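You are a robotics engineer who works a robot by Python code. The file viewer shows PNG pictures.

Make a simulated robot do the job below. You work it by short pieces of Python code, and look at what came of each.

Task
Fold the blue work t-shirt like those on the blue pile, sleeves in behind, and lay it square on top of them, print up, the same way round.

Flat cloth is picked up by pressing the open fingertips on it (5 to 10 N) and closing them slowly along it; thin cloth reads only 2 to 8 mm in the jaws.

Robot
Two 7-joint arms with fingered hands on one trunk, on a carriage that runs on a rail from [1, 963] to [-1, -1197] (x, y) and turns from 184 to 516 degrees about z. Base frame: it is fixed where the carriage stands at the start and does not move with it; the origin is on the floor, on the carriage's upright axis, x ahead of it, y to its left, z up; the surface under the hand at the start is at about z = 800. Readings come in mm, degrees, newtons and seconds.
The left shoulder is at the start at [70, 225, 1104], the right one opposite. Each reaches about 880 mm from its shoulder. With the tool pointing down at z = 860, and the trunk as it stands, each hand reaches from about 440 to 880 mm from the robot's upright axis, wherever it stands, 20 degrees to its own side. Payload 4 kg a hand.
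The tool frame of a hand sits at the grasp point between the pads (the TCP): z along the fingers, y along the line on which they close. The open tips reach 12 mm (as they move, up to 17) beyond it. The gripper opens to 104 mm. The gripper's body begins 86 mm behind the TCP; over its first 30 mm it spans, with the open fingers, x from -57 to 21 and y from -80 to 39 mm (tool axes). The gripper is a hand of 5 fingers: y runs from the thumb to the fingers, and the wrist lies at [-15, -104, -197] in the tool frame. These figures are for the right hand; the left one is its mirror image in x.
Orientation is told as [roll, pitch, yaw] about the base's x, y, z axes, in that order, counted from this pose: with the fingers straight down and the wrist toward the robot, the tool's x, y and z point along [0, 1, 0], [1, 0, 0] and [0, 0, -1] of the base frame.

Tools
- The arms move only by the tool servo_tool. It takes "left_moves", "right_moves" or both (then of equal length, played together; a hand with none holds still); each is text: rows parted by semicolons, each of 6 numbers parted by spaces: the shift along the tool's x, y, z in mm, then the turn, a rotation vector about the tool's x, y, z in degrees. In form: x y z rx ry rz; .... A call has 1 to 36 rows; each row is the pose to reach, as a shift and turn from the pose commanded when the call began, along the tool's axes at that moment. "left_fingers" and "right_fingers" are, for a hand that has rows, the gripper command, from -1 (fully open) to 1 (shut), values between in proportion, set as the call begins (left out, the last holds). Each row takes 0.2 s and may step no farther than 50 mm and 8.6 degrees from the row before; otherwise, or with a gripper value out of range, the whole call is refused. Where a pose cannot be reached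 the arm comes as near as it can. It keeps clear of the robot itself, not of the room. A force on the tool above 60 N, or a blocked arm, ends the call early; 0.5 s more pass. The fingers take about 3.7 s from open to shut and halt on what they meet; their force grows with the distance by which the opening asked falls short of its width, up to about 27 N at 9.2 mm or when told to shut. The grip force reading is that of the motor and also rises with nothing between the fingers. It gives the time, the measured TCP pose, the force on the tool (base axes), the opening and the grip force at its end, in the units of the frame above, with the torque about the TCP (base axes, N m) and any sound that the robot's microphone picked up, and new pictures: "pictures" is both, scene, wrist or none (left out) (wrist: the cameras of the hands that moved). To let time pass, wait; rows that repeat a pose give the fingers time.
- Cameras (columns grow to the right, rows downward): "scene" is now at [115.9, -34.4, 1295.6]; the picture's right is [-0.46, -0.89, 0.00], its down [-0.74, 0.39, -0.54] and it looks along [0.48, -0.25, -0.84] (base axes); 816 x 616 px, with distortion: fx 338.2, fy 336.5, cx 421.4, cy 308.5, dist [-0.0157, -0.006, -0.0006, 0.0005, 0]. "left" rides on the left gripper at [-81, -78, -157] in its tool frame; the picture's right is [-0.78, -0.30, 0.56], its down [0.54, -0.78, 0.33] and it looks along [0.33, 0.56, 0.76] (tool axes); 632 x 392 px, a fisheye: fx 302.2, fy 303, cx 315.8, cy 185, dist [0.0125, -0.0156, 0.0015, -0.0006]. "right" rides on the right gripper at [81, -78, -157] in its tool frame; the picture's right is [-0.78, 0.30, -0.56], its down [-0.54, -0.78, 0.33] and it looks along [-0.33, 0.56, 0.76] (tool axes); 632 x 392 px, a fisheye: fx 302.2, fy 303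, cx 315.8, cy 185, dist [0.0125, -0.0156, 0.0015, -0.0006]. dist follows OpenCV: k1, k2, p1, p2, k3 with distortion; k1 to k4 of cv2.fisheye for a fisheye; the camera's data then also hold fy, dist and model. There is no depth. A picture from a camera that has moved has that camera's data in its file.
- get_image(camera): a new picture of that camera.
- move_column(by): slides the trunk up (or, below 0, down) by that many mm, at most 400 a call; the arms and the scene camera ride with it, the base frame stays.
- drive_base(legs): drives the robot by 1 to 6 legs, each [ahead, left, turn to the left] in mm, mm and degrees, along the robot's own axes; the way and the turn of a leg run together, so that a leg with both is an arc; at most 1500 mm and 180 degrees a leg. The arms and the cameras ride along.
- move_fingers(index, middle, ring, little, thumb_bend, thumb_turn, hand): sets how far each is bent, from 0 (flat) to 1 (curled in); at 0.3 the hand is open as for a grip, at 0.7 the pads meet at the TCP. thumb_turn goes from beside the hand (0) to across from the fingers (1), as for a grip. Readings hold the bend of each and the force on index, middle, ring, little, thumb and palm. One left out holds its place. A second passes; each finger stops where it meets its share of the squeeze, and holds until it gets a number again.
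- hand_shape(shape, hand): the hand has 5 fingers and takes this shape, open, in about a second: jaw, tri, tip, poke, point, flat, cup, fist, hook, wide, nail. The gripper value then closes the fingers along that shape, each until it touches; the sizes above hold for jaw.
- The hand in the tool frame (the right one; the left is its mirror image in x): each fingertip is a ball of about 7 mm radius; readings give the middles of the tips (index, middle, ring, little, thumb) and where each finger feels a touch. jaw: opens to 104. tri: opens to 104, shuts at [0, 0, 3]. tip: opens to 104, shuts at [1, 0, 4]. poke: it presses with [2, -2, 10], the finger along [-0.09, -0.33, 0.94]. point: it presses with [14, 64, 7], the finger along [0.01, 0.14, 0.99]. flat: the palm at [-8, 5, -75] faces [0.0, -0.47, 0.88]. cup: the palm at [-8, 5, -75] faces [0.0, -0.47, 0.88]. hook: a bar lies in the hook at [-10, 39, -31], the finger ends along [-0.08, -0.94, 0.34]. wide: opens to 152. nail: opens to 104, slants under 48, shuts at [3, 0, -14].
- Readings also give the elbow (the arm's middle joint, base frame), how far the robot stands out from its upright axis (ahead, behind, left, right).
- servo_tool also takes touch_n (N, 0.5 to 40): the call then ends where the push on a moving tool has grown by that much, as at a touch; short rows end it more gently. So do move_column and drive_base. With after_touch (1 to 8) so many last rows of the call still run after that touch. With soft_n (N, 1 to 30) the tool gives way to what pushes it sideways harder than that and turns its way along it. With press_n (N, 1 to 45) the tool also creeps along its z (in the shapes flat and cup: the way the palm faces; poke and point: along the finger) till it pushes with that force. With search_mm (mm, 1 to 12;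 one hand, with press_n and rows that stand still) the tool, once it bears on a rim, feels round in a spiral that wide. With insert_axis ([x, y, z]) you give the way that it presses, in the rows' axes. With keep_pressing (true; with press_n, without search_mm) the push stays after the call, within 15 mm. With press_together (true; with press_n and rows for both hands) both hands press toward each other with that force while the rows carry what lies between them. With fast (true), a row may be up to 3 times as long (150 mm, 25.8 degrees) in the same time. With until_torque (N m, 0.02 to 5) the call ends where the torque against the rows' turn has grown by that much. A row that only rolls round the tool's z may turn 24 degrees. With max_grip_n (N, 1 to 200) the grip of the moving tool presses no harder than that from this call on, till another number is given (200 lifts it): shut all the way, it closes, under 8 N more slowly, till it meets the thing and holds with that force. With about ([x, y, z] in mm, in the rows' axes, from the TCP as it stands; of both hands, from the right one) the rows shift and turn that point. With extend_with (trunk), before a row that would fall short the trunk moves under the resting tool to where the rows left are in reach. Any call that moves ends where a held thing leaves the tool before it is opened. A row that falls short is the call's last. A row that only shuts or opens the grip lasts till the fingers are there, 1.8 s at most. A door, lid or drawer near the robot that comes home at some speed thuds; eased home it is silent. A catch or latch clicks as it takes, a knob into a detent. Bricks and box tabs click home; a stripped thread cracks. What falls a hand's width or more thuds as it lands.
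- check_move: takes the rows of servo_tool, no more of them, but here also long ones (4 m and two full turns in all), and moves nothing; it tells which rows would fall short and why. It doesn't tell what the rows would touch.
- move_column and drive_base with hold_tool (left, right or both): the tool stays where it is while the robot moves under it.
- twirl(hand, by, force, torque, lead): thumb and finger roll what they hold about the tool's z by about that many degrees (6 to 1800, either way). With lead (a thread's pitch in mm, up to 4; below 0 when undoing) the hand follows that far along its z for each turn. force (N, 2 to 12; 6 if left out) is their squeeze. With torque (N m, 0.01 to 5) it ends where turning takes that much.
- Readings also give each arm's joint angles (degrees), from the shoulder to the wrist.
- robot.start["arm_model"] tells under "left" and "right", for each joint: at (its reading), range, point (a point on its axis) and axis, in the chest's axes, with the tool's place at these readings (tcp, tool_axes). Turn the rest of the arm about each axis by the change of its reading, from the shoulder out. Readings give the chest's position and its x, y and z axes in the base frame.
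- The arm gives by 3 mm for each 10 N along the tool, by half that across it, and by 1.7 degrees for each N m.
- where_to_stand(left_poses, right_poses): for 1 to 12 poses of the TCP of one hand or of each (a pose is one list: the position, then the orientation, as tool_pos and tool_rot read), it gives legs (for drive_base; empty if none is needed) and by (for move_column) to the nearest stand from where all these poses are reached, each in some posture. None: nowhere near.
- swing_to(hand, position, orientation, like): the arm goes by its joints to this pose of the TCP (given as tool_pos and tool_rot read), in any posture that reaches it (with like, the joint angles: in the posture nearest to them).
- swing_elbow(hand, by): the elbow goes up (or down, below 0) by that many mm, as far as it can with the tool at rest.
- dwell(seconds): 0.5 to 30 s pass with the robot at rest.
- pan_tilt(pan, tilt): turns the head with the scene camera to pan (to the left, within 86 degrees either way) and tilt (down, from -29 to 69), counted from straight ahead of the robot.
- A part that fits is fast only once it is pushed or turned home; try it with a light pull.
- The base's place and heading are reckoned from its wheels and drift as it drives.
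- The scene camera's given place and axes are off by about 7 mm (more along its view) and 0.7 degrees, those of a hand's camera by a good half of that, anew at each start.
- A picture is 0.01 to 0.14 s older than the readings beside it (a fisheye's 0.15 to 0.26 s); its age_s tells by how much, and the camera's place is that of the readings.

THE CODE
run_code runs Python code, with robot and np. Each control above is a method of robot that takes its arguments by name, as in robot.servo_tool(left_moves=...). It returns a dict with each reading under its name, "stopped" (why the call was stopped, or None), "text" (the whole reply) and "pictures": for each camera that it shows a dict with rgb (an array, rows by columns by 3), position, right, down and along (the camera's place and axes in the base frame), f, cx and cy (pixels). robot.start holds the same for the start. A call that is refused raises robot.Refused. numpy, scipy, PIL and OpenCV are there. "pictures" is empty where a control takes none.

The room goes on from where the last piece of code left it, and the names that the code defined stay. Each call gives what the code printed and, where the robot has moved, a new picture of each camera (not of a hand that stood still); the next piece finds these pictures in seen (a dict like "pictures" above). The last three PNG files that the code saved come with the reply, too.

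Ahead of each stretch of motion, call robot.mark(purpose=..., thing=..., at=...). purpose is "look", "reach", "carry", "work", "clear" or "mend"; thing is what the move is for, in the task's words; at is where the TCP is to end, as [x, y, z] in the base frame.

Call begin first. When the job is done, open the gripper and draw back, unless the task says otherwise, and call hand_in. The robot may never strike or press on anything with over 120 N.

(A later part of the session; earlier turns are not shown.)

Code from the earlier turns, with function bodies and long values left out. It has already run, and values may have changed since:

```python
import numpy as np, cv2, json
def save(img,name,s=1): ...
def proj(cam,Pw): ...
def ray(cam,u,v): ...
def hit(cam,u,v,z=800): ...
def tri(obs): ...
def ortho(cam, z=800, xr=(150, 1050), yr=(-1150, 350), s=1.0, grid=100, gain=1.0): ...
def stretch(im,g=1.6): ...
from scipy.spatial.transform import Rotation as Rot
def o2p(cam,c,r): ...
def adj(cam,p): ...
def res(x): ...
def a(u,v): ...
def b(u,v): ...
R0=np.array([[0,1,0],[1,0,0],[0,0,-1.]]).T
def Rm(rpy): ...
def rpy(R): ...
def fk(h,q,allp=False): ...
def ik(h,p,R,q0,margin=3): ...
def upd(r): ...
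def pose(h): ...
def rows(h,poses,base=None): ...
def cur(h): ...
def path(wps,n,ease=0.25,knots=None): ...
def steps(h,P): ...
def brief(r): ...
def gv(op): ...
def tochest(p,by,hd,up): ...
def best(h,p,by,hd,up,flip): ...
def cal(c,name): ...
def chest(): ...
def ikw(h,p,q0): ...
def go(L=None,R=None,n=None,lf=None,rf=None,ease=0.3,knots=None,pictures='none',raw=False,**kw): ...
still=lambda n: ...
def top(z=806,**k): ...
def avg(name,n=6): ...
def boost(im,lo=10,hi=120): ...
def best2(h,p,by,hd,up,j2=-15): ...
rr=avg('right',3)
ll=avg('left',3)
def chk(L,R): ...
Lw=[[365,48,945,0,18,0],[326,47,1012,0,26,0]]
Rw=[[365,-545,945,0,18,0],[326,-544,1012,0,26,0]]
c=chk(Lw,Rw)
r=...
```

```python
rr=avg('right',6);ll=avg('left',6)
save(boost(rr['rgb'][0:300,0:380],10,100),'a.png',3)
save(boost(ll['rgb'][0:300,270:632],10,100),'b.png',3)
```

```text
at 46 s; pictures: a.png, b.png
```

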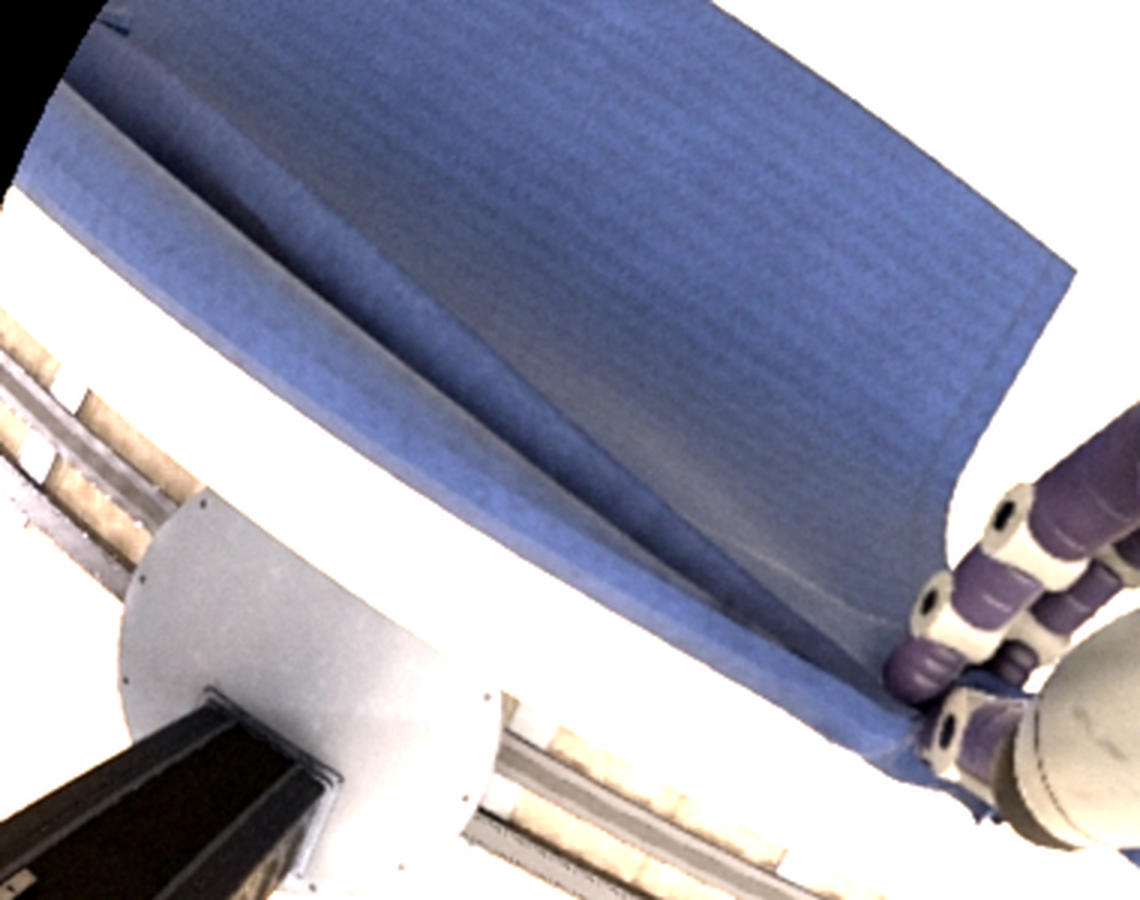

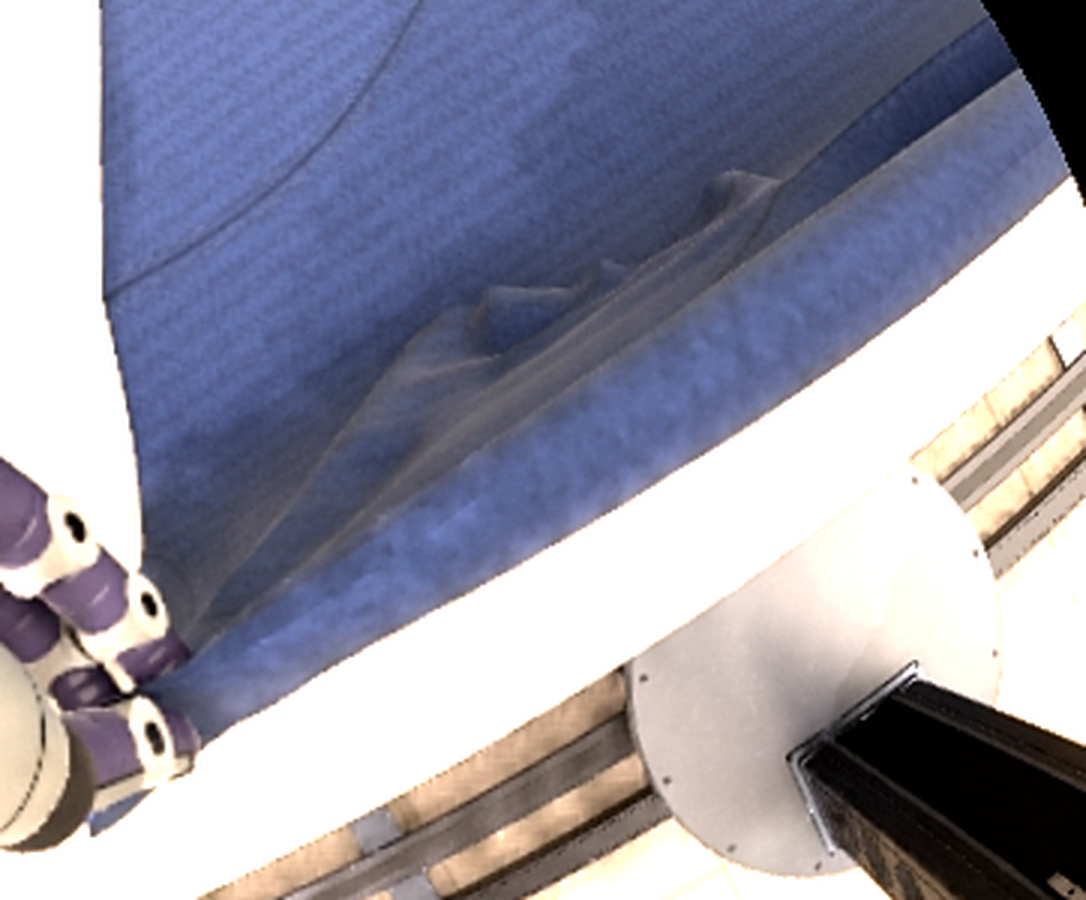

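```python
robot.mark(purpose='work',thing='lay the body of the blue t-shirt over its far side and sleeve, print up',at=[660,46,832])
wp=[(385,1028,26),(442,1042,26),(503,1000,25),(570,933,24),(630,868,23)]
Lw=[[x,46,z,0,p,0] for x,z,p in wp];Rw=[[x+3,-544,z,0,p,0] for x,z,p in wp]
c=chk(Lw+[[665,46,830,0,22,0]],Rw+[[668,-544,830,0,22,0]]);print(c)
if 'every row' in c[0]:
    r=go(L=Lw,R=Rw,n=20,ease=0.25,pictures='both')
    top(z=810)
```

```text
['every row is in reach']
t 50.7 stopped None
left [629.2, 45.6, 866.4] [0.1, 23.5, -0.1] F [-0.4, -0.4, 0.0] open 0.0 grip 27.2 ff [0.1, 0.1, 0.0, 0.0, 0.1, 0.1]
   q [64.2, 38.8, -81.0, 58.6, 71.3, -60.7, 21.8] elbow [318.0, 146.0, 1185.0]
right [632.7, -544.4, 866.9] [0.1, 23.4, 0.1] F [0.1, 0.5, -0.3] open 0.0 grip 27.1 ff [0.0, 0.0, 0.1, 0.1, 0.0, 0.0]
   q [52.5, 31.6, -56.4, 61.6, 51.9, -72.1, 23.5] elbow [314.9, -666.0, 1130.0]
chest [-0.3, -278.6, 1302.9] robot [1.2, -279.1, 0.4]
at 51 s; pictures: scene, right, left, o1.png
```

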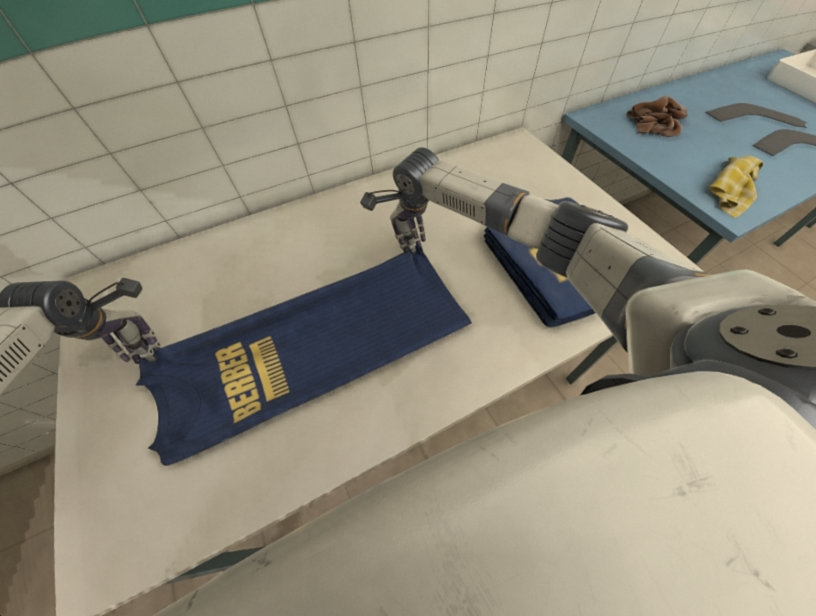

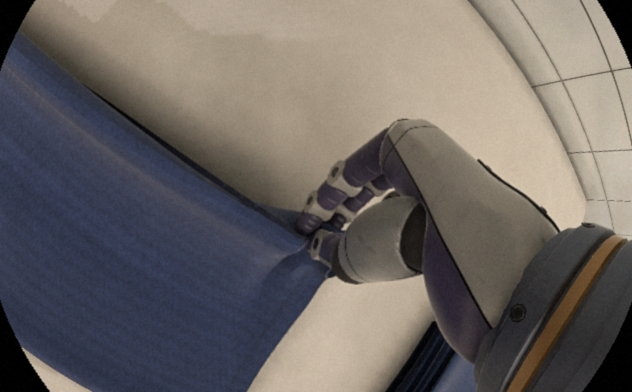

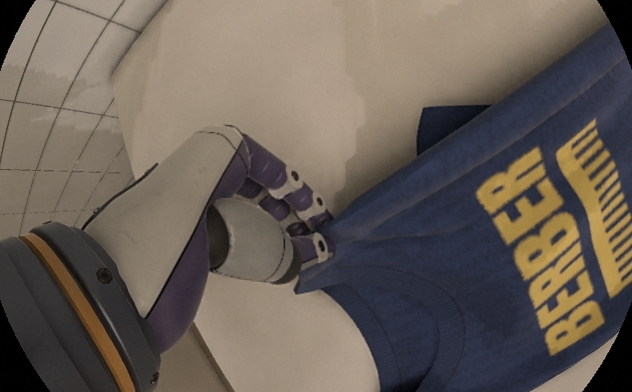

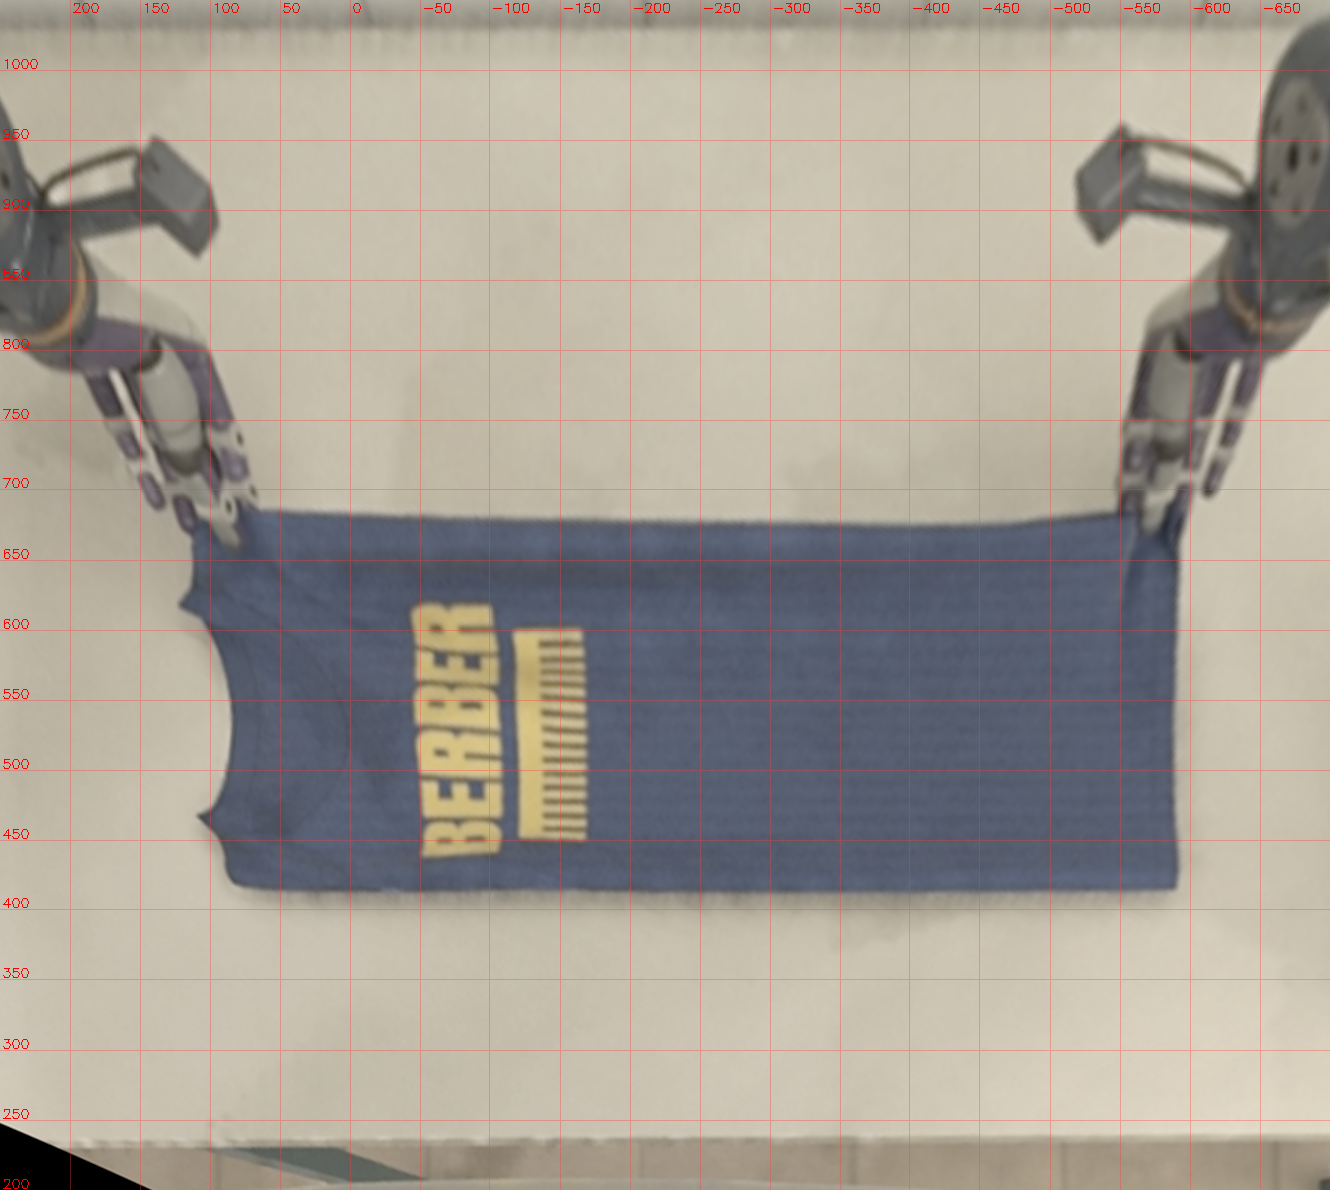

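```python
rr=avg('right',4);ll=avg('left',4);s=avg('scene',4)
save(ortho(ll,z=804,xr=(380,760),yr=(-300,160),s=2.2,grid=50,gain=1.8),'o2.png')
save(boost(ll['rgb'][60:392,260:632],10,130),'b.png',3)
save(boost(s['rgb'][310:480,120:330],10,200),'a.png',6)
```

```text
at 51 s; pictures: o2.png, b.png, a.png
```

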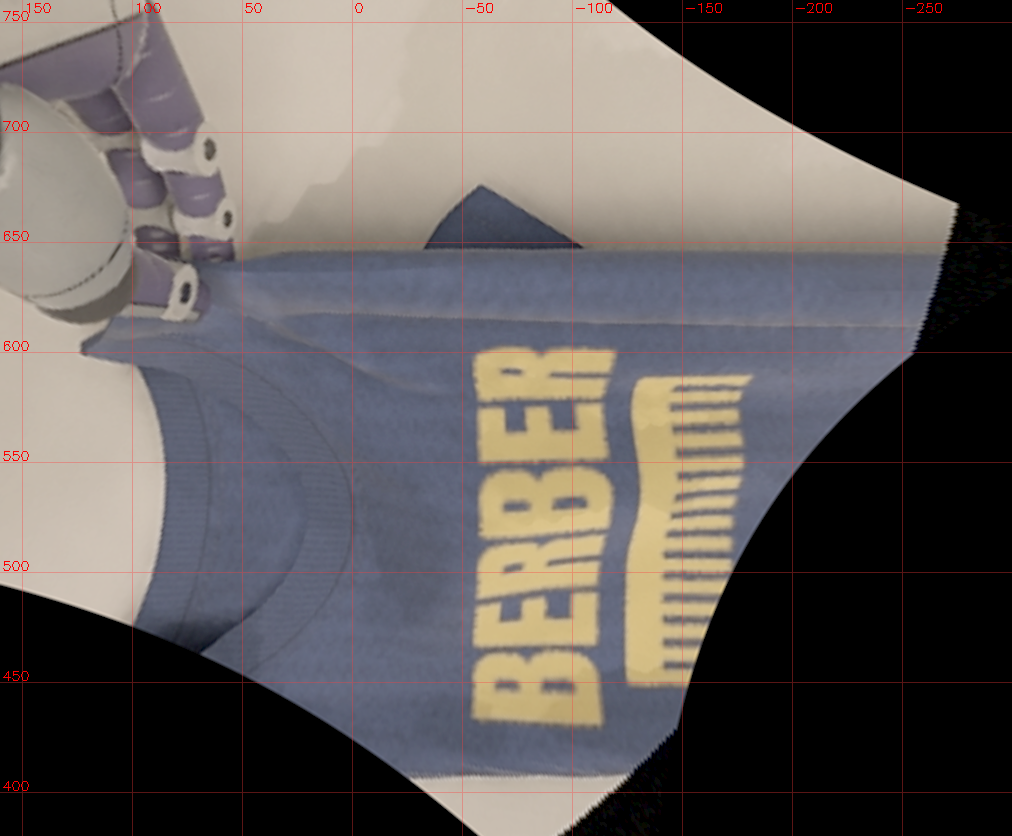

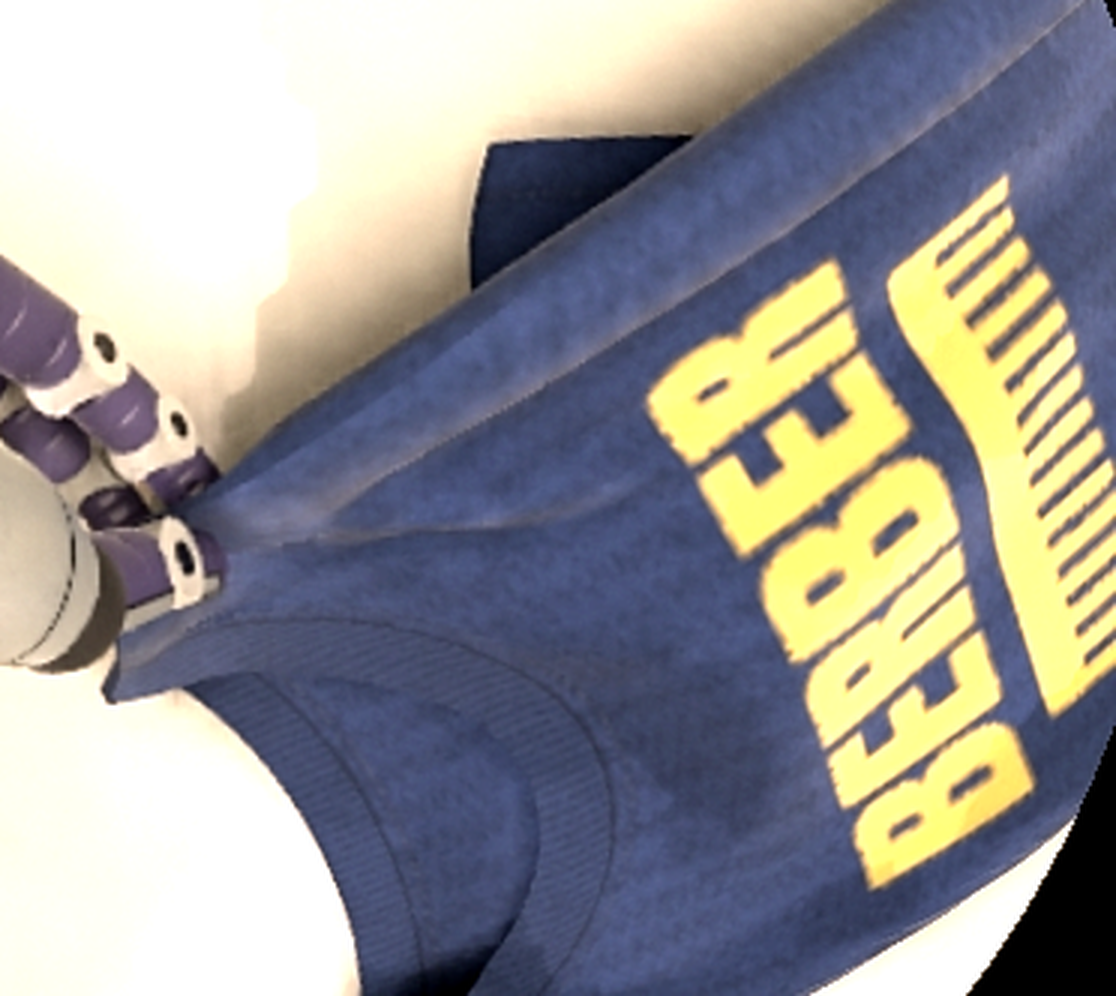

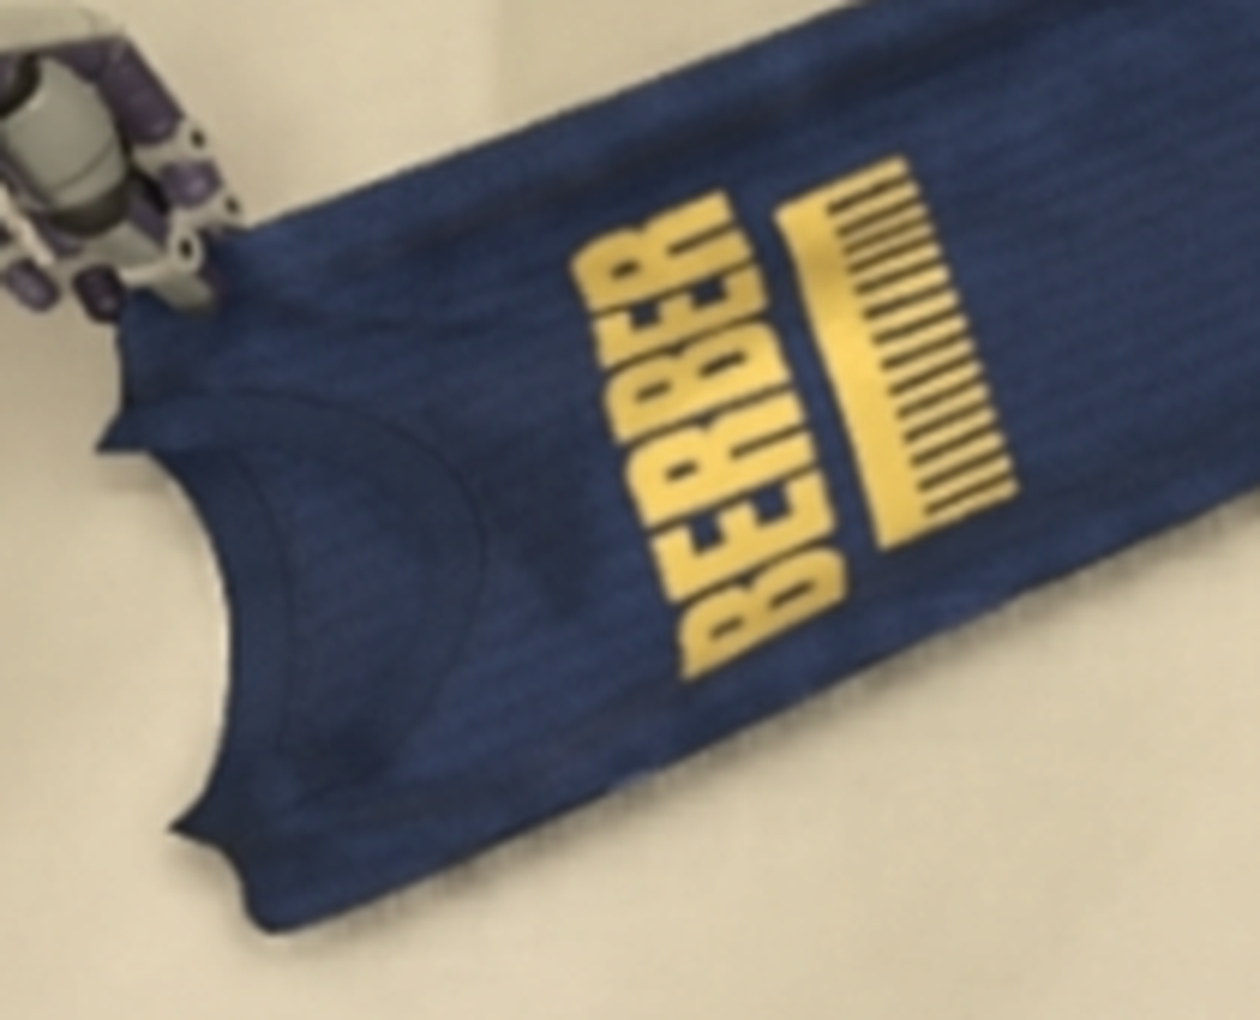

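```python
robot.mark(purpose='work',thing='lay the body of the blue t-shirt over its far side and sleeve, print up',at=[694,46,836])
Lw=[[668,46,862,0,19,0],[694,46,838,0,15,0]];Rw=[[670,-544,862,0,19,0],[696,-544,838,0,15,0]]
c=chk(Lw,Rw);print(c)
if 'every row' in c[0]:
    r=go(L=Lw,R=Rw,n=9,ease=0.3,pictures='both')
    top(z=812)
    ll=avg('left',2);rr=avg('right',2)
    save(ortho(ll,z=812,xr=(400,780),yr=(-300,160),s=2.2,grid=50,gain=1.8),'o2.png')
    save(ortho(rr,z=812,xr=(400,780),yr=(-660,-200),s=2.2,grid=50,gain=1.8),'o3.png')
```

```text
['every row is in reach']
t 53.4 stopped None
left [694.6, 45.8, 838.5] [0.1, 15.0, -0.1] F [-0.4, -1.1, -0.3] open 0.0 grip 27.0 ff [0.0, 0.0, 0.0, 0.0, 0.0, 0.0]
   q [62.9, 28.0, -77.7, 37.9, 71.0, -49.1, 11.7] elbow [345.0, 91.0, 1166.0]
right [695.9, -544.5, 838.4] [0.0, 14.7, 0.0] F [0.0, 0.6, 0.0] open 0.0 grip 27.6 ff [0.0, 0.0, 0.0, 0.1, 0.0, 0.0]
   q [54.8, 23.3, -55.6, 43.8, 48.4, -57.4, 16.9] elbow [339.0, -621.0, 1129.0]
chest [-0.4, -278.9, 1302.9] robot [1.2, -279.1, 0.4]
at 54 s; pictures: scene, right, left, o1.png, o2.png, o3.png
```

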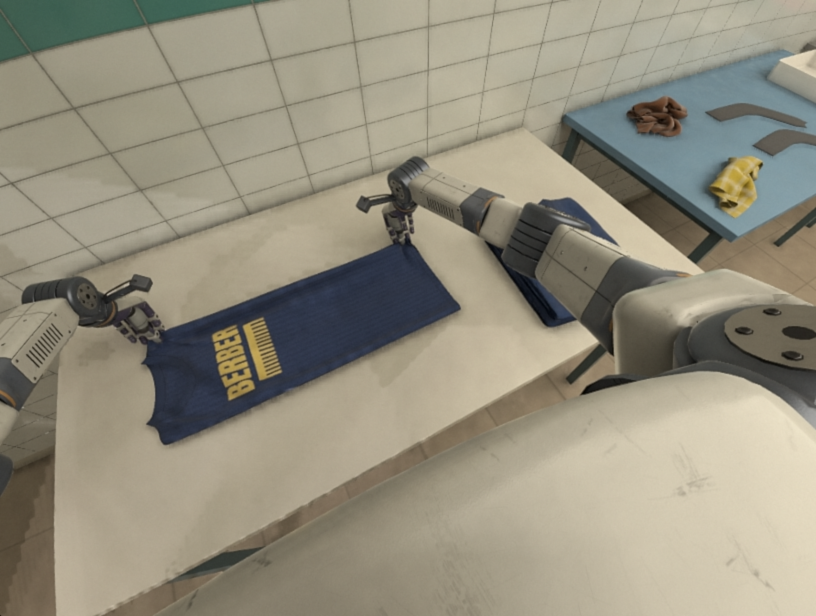

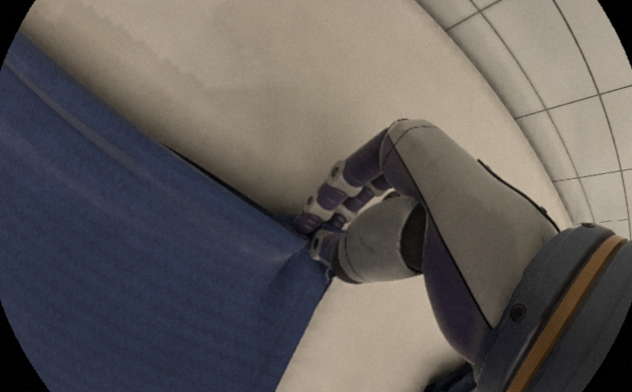

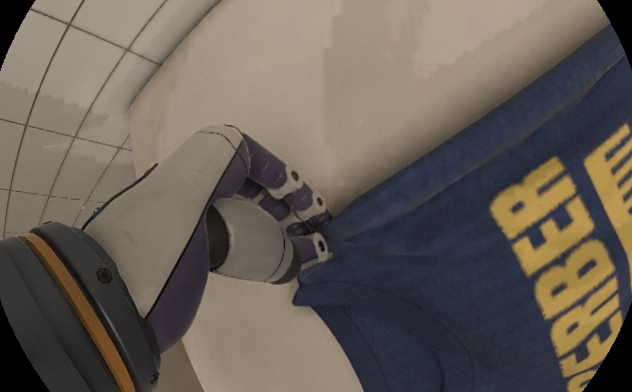

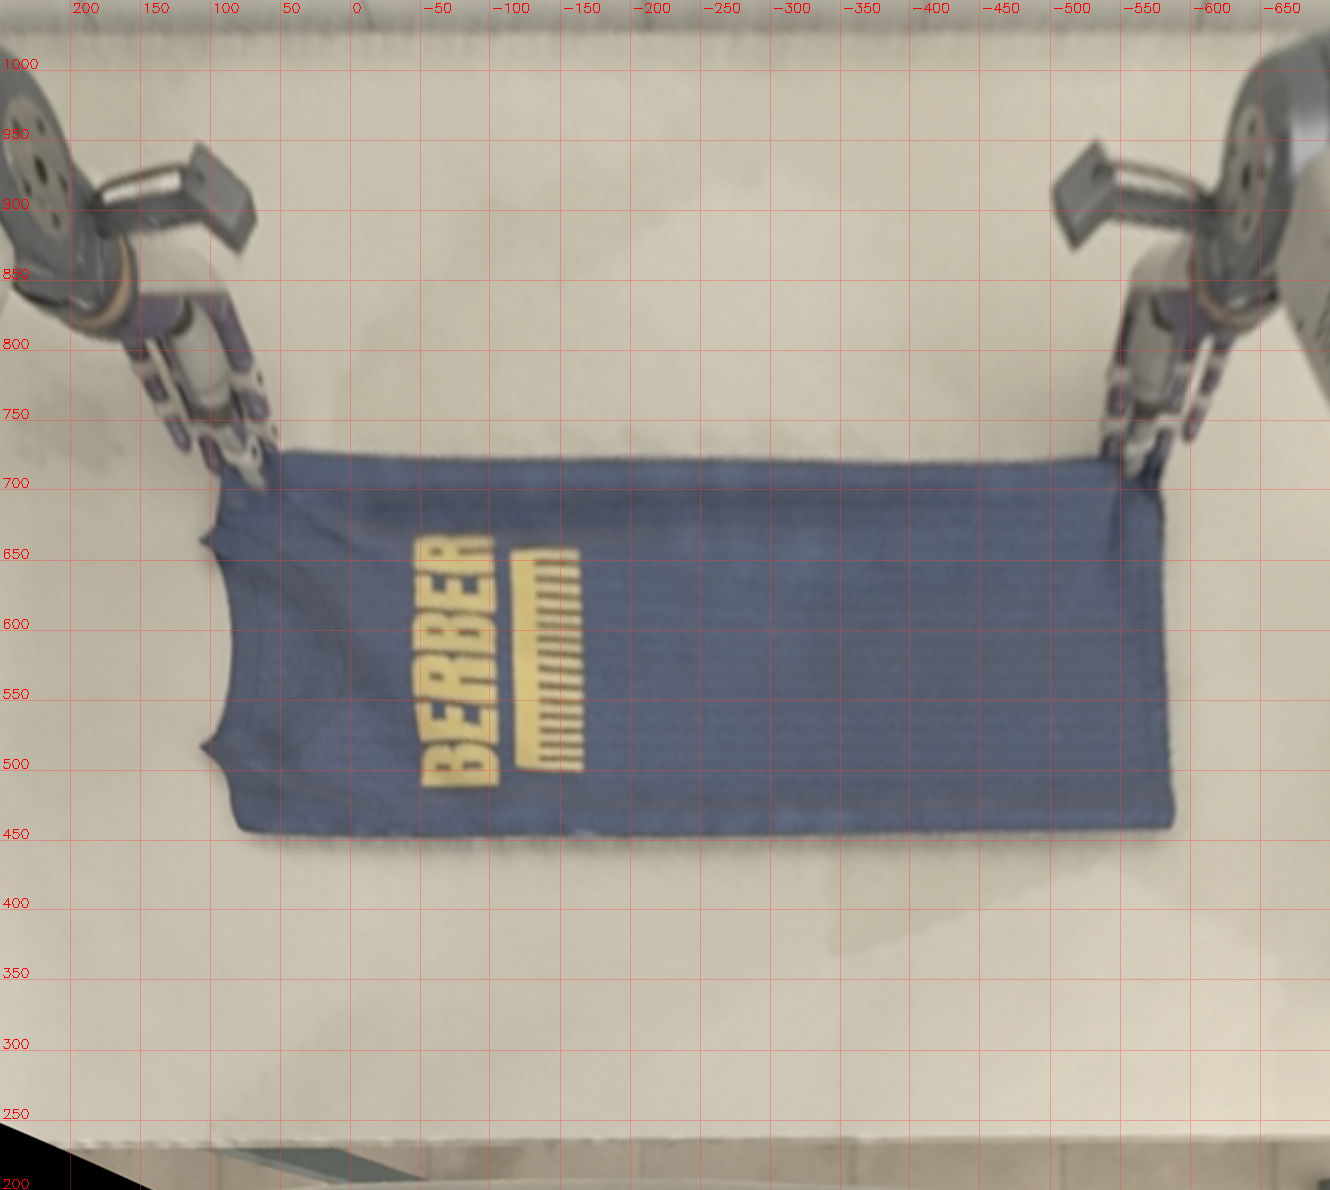

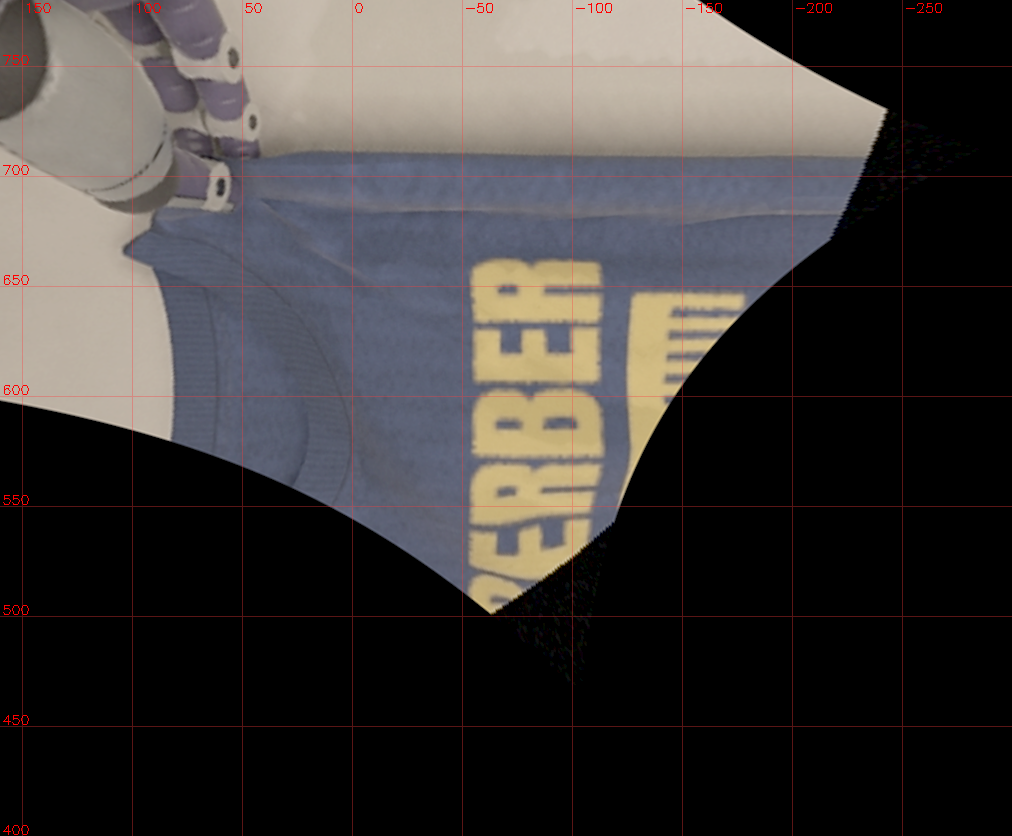

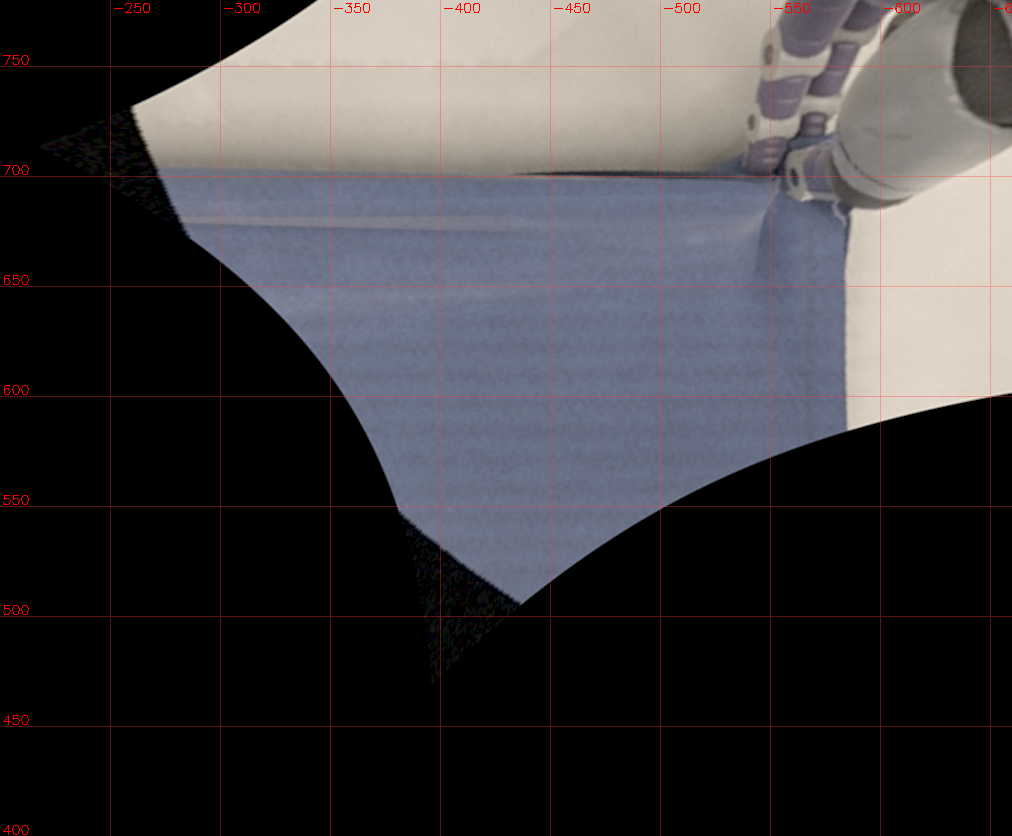

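```python
def ori(yaw,lean=0,pitch=0):
    # lean: about the pinch line, + moves the wrist to the hand's left
    R=Rot.from_euler('z',yaw,degrees=True).as_matrix()@Rot.from_euler('x',-lean,degrees=True).as_matrix()@Rot.from_euler('y',pitch,degrees=True).as_matrix()@R0
    return list(rpy(R))
def campos(h,p): return np.array(p[:3])+Rm(p[3:])@np.array([81 if h=='right' else -81,-78,-157])
Lg=[482,-255,818]+ori(78,8);Rg=[690,-255,818]+ori(86,0)
print(Lg,Rg,campos('left',Lg),campos('right',Rg),np.linalg.norm(campos('left',Lg)-campos('right',Rg)))
for up in [200,120]:
  for hd,by in [(20,-380),(25,-420),(30,-420),(30,-470),(35,-480),(40,-540)]:
    print(up,hd,by,'L',*best2('left',Lg,by,hd,up),'| R',*best2('right',Rg,by,hd,up))
print(robot.where_to_stand(left_poses=[Lg,Lg[:2]+[1000]+Lg[3:]],right_poses=[Rg,Rg[:2]+[1000]+Rg[3:]])['text'])
```

```text
[482, -255, 818, np.float64(-7.999999999999992), np.float64(0.0), np.float64(78.00000000000001)] [690, -255, 818, np.float64(0.0), np.float64(0.0), np.float64(86.0)] [ 522.86908523 -343.42955863  984.74510797] [ 603.75630698 -327.15972155  975.        ] 83.0807882119665
200 20 -380 L [  28   -8  -60   72  -17 -102  115] 0.0 12 | R [ 59   5 -49  16  86 -55 -78] 0.0 13
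200 25 -420 L [  33   -6  -67   71   -8 -100  116] 0.0 14 | R [ 57  10 -49  22  84 -53 -71] 0.0 20
200 30 -420 L [ 42  -9 -82  66   6 -98 124] 0.0 14 | R [ 50  20 -45  37  79 -54 -63] 0.0 35
200 30 -470 L [ 41  -3 -76  70   3 -96 119] 0.0 18 | R [ 57  10 -47  20  83 -51 -69] 0.0 17
200 35 -480 L [ 45  -7 -82  65   7 -93 119] 0.0 15 | R [ 52  18 -44  33  78 -52 -61] 0.0 31
200 40 -540 L [ 47  -7 -83  61   9 -86 114] 0.0 16 | R [ 55  15 -42  24  78 -50 -62] 0.0 22
120 20 -380 L [  70   -2 -105   83   47 -103  152] 0.0 12 | R [ 59  17 -56  43  84 -60 -57] 0.0 40
120 25 -420 L [  69   -2 -104   82   43 -101  146] 0.0 14 | R [ 58  20 -55  46  82 -58 -52] 0.0 42
120 30 -420 L [  66   -7 -101   77   38 -101  140] 0.0 13 | R [ 54  28 -51  54  81 -58 -48] 0.0 51
120 30 -470 L [  68    0 -101   81   38  -98  138] 0.0 16 | R [ 58  20 -54  45  80 -57 -49] 0.0 42
120 35 -480 L [ 65  -5 -98  77  33 -98 132] 0.0 17 | R [ 54  27 -50  51  78 -57 -45] 0.0 49
120 40 -540 L [ 63  -4 -94  73  29 -93 122] 0.0 19 | R [ 55  25 -46  46  74 -56 -44] 0.0 44
legs: [[-0.3, -81.5, 0.0], [0.0, 0.0, 30.0]]
by: -200.0
at 54 s; pictures: scene
```

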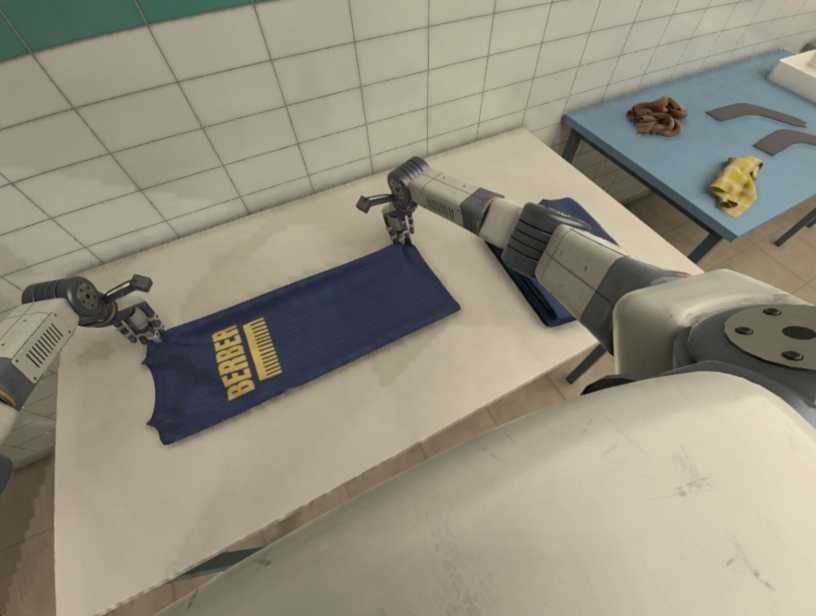

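```python
r=go(L=[[700,46,825,0,15,0]],R=[[701,-544,825,0,15,0]],n=3,ease=0.4)
robot.mark(purpose='clear',thing='edge of the blue t-shirt',at=[690,30,900])
r=go(L=[[703,46,827,0,15,0],[708,46,836,0,13,0],[706,44,865,0,9,0],[685,25,905,0,3,0]],
     R=[[704,-544,827,0,15,0],[709,-544,836,0,13,0],[708,-542,865,0,9,0],[690,-525,905,0,3,0]],
     n=12,ease=0.05,knots=[0,3,6,9,12],lf=gv(68),rf=gv(68),pictures='both')
top(z=812)
ll=avg('left',2);rr=avg('right',2)
save(ortho(ll,z=812,xr=(400,780),yr=(-300,160),s=2.2,grid=50,gain=1.8),'o2.png')
save(ortho(rr,z=812,xr=(400,780),yr=(-660,-200),s=2.2,grid=50,gain=1.8),'o3.png')
```

```text
t 54.7 stopped None
left [699.4, 45.6, 824.6] [0.1, 15.0, -0.1] F [-0.4, -0.7, 0.7] open 0.0 grip 27.5 ff [0.2, 0.0, 0.0, 0.0, 0.0, 0.1]
   q [62.4, 24.3, -76.5, 30.6, 72.6, -47.5, 7.1] elbow [351.0, 70.0, 1160.0]
right [701.5, -542.7, 825.9] [0.3, 15.2, 0.0] F [-0.2, 0.8, 0.9] open 0.0 grip 26.9 ff [0.1, 0.0, 0.0, 0.0, 0.0, 0.0]
   q [55.9, 20.0, -55.1, 36.5, 49.5, -55.0, 13.3] elbow [347.0, -603.0, 1130.0]
chest [-0.6, -278.7, 1302.9] robot [1.2, -279.1, 0.4]
t 57.8 stopped None
left [685.1, 25.8, 904.9] [-0.3, 2.7, 0.2] F [-0.3, 0.3, -0.2] open 65.7 grip 0.1 ff [0.0, 0.0, 0.1, 0.1, 0.1, 0.1]
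   q [64.8, 42.8, -81.7, 69.7, 54.8, -45.8, 38.1] elbow [306.0, 165.0, 1193.0]
right [689.3, -525.1, 903.3] [-0.4, 3.1, -0.1] F [0.1, -0.1, -0.5] open 66.8 grip 0.0 ff [0.0, 0.0, 0.1, 0.1, 0.0, 0.0]
   q [51.2, 33.6, -56.2, 70.9, 38.7, -59.0, 34.0] elbow [306.0, -676.0, 1128.0]
chest [0.2, -278.6, 1302.7] robot [1.2, -279.1, 0.4]
at 58 s; pictures: scene, right, left, o1.png, o2.png, o3.png
```

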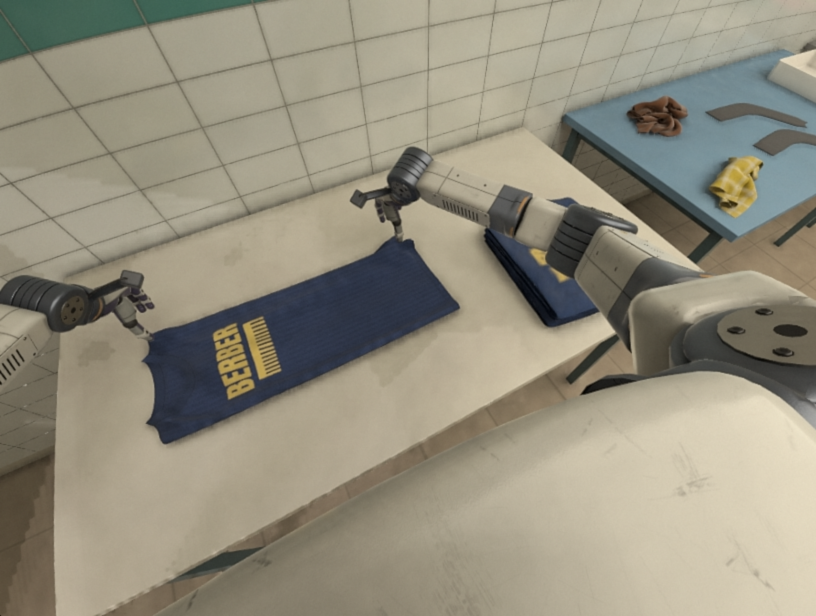

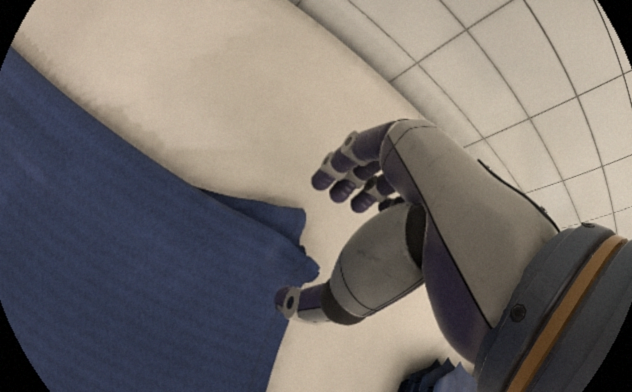

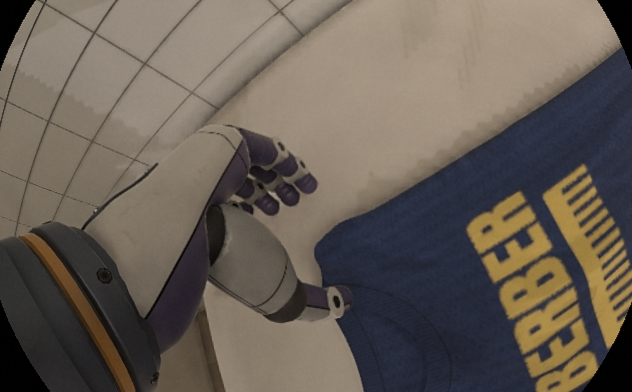

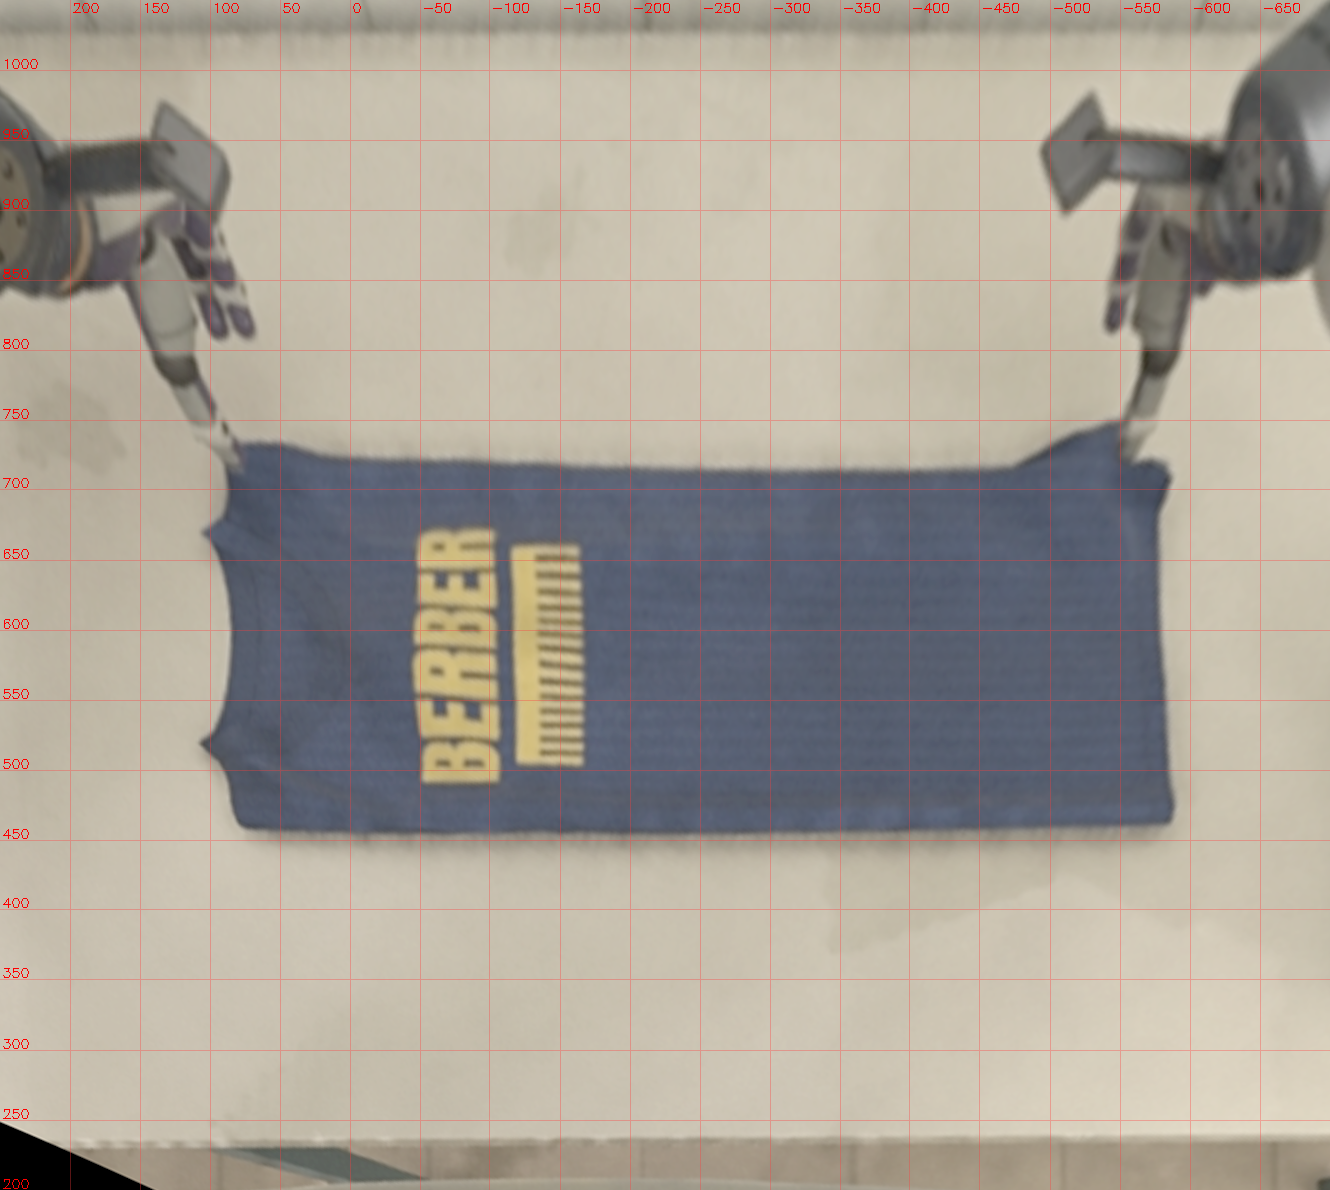

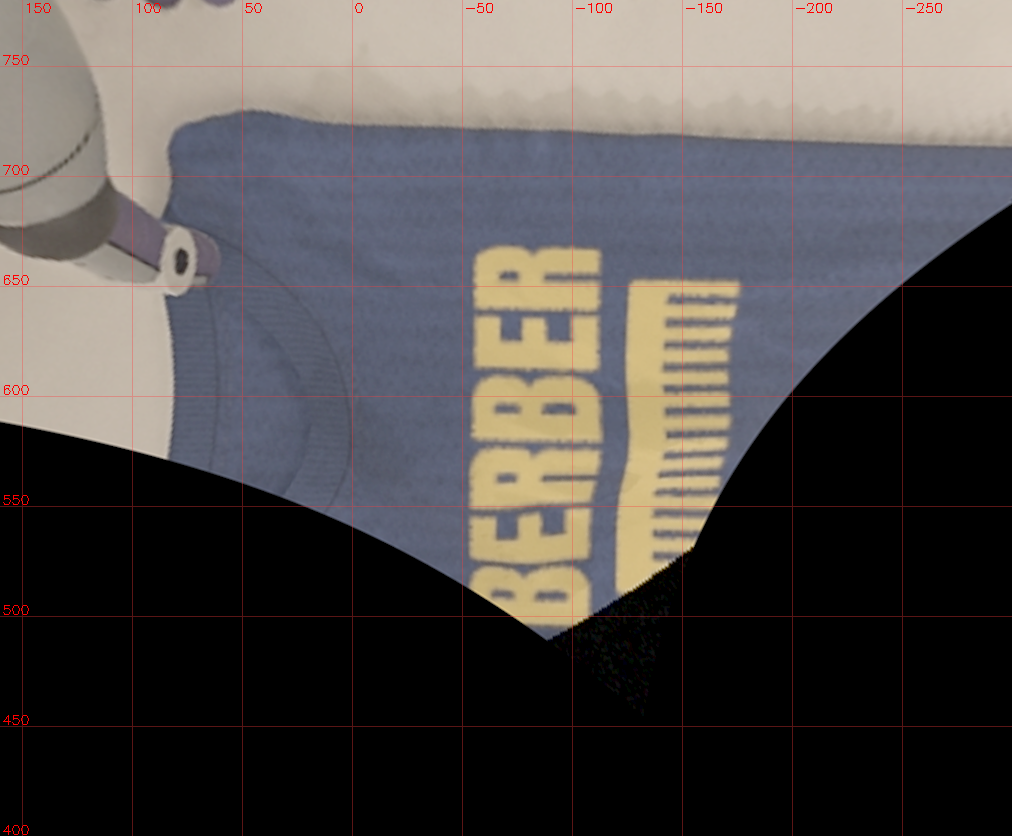

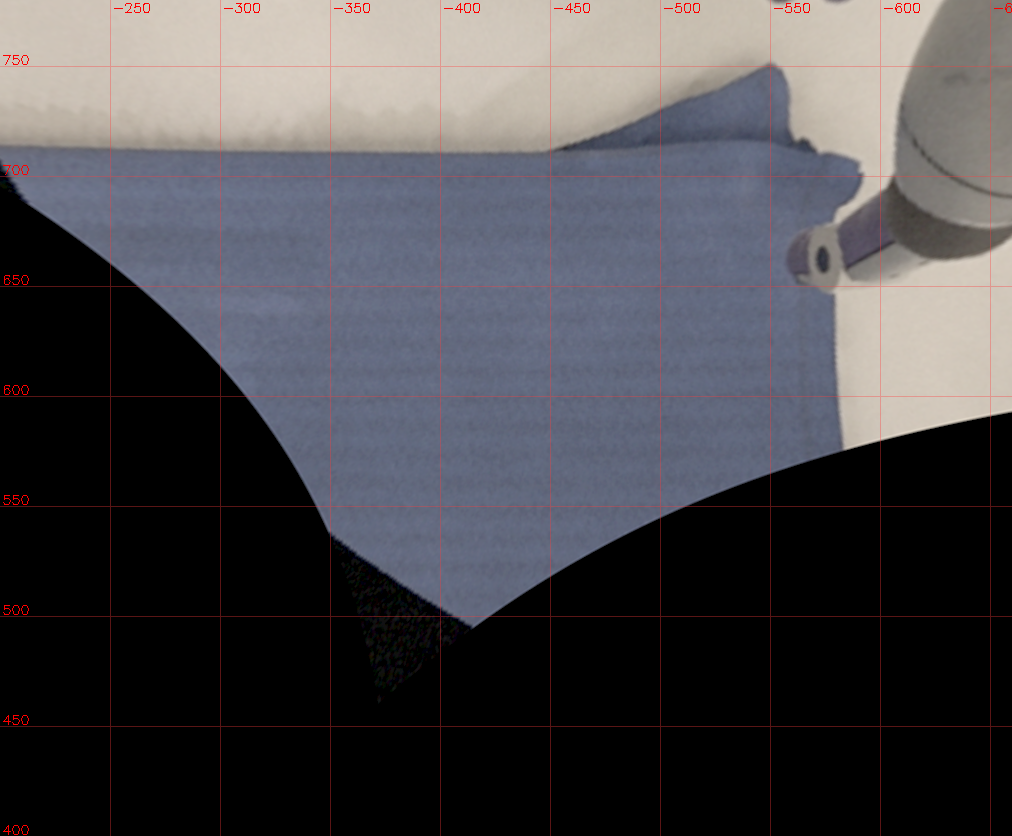

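```python
rr=avg('right',8);s=avg('scene',6)
save(boost(rr['rgb'][150:330,160:380],15,130),'a.png',5)
save(boost(s['rgb'][215:330,360:480],10,130),'b.png',8)
```

```text
at 58 s; pictures: a.png, b.png
```

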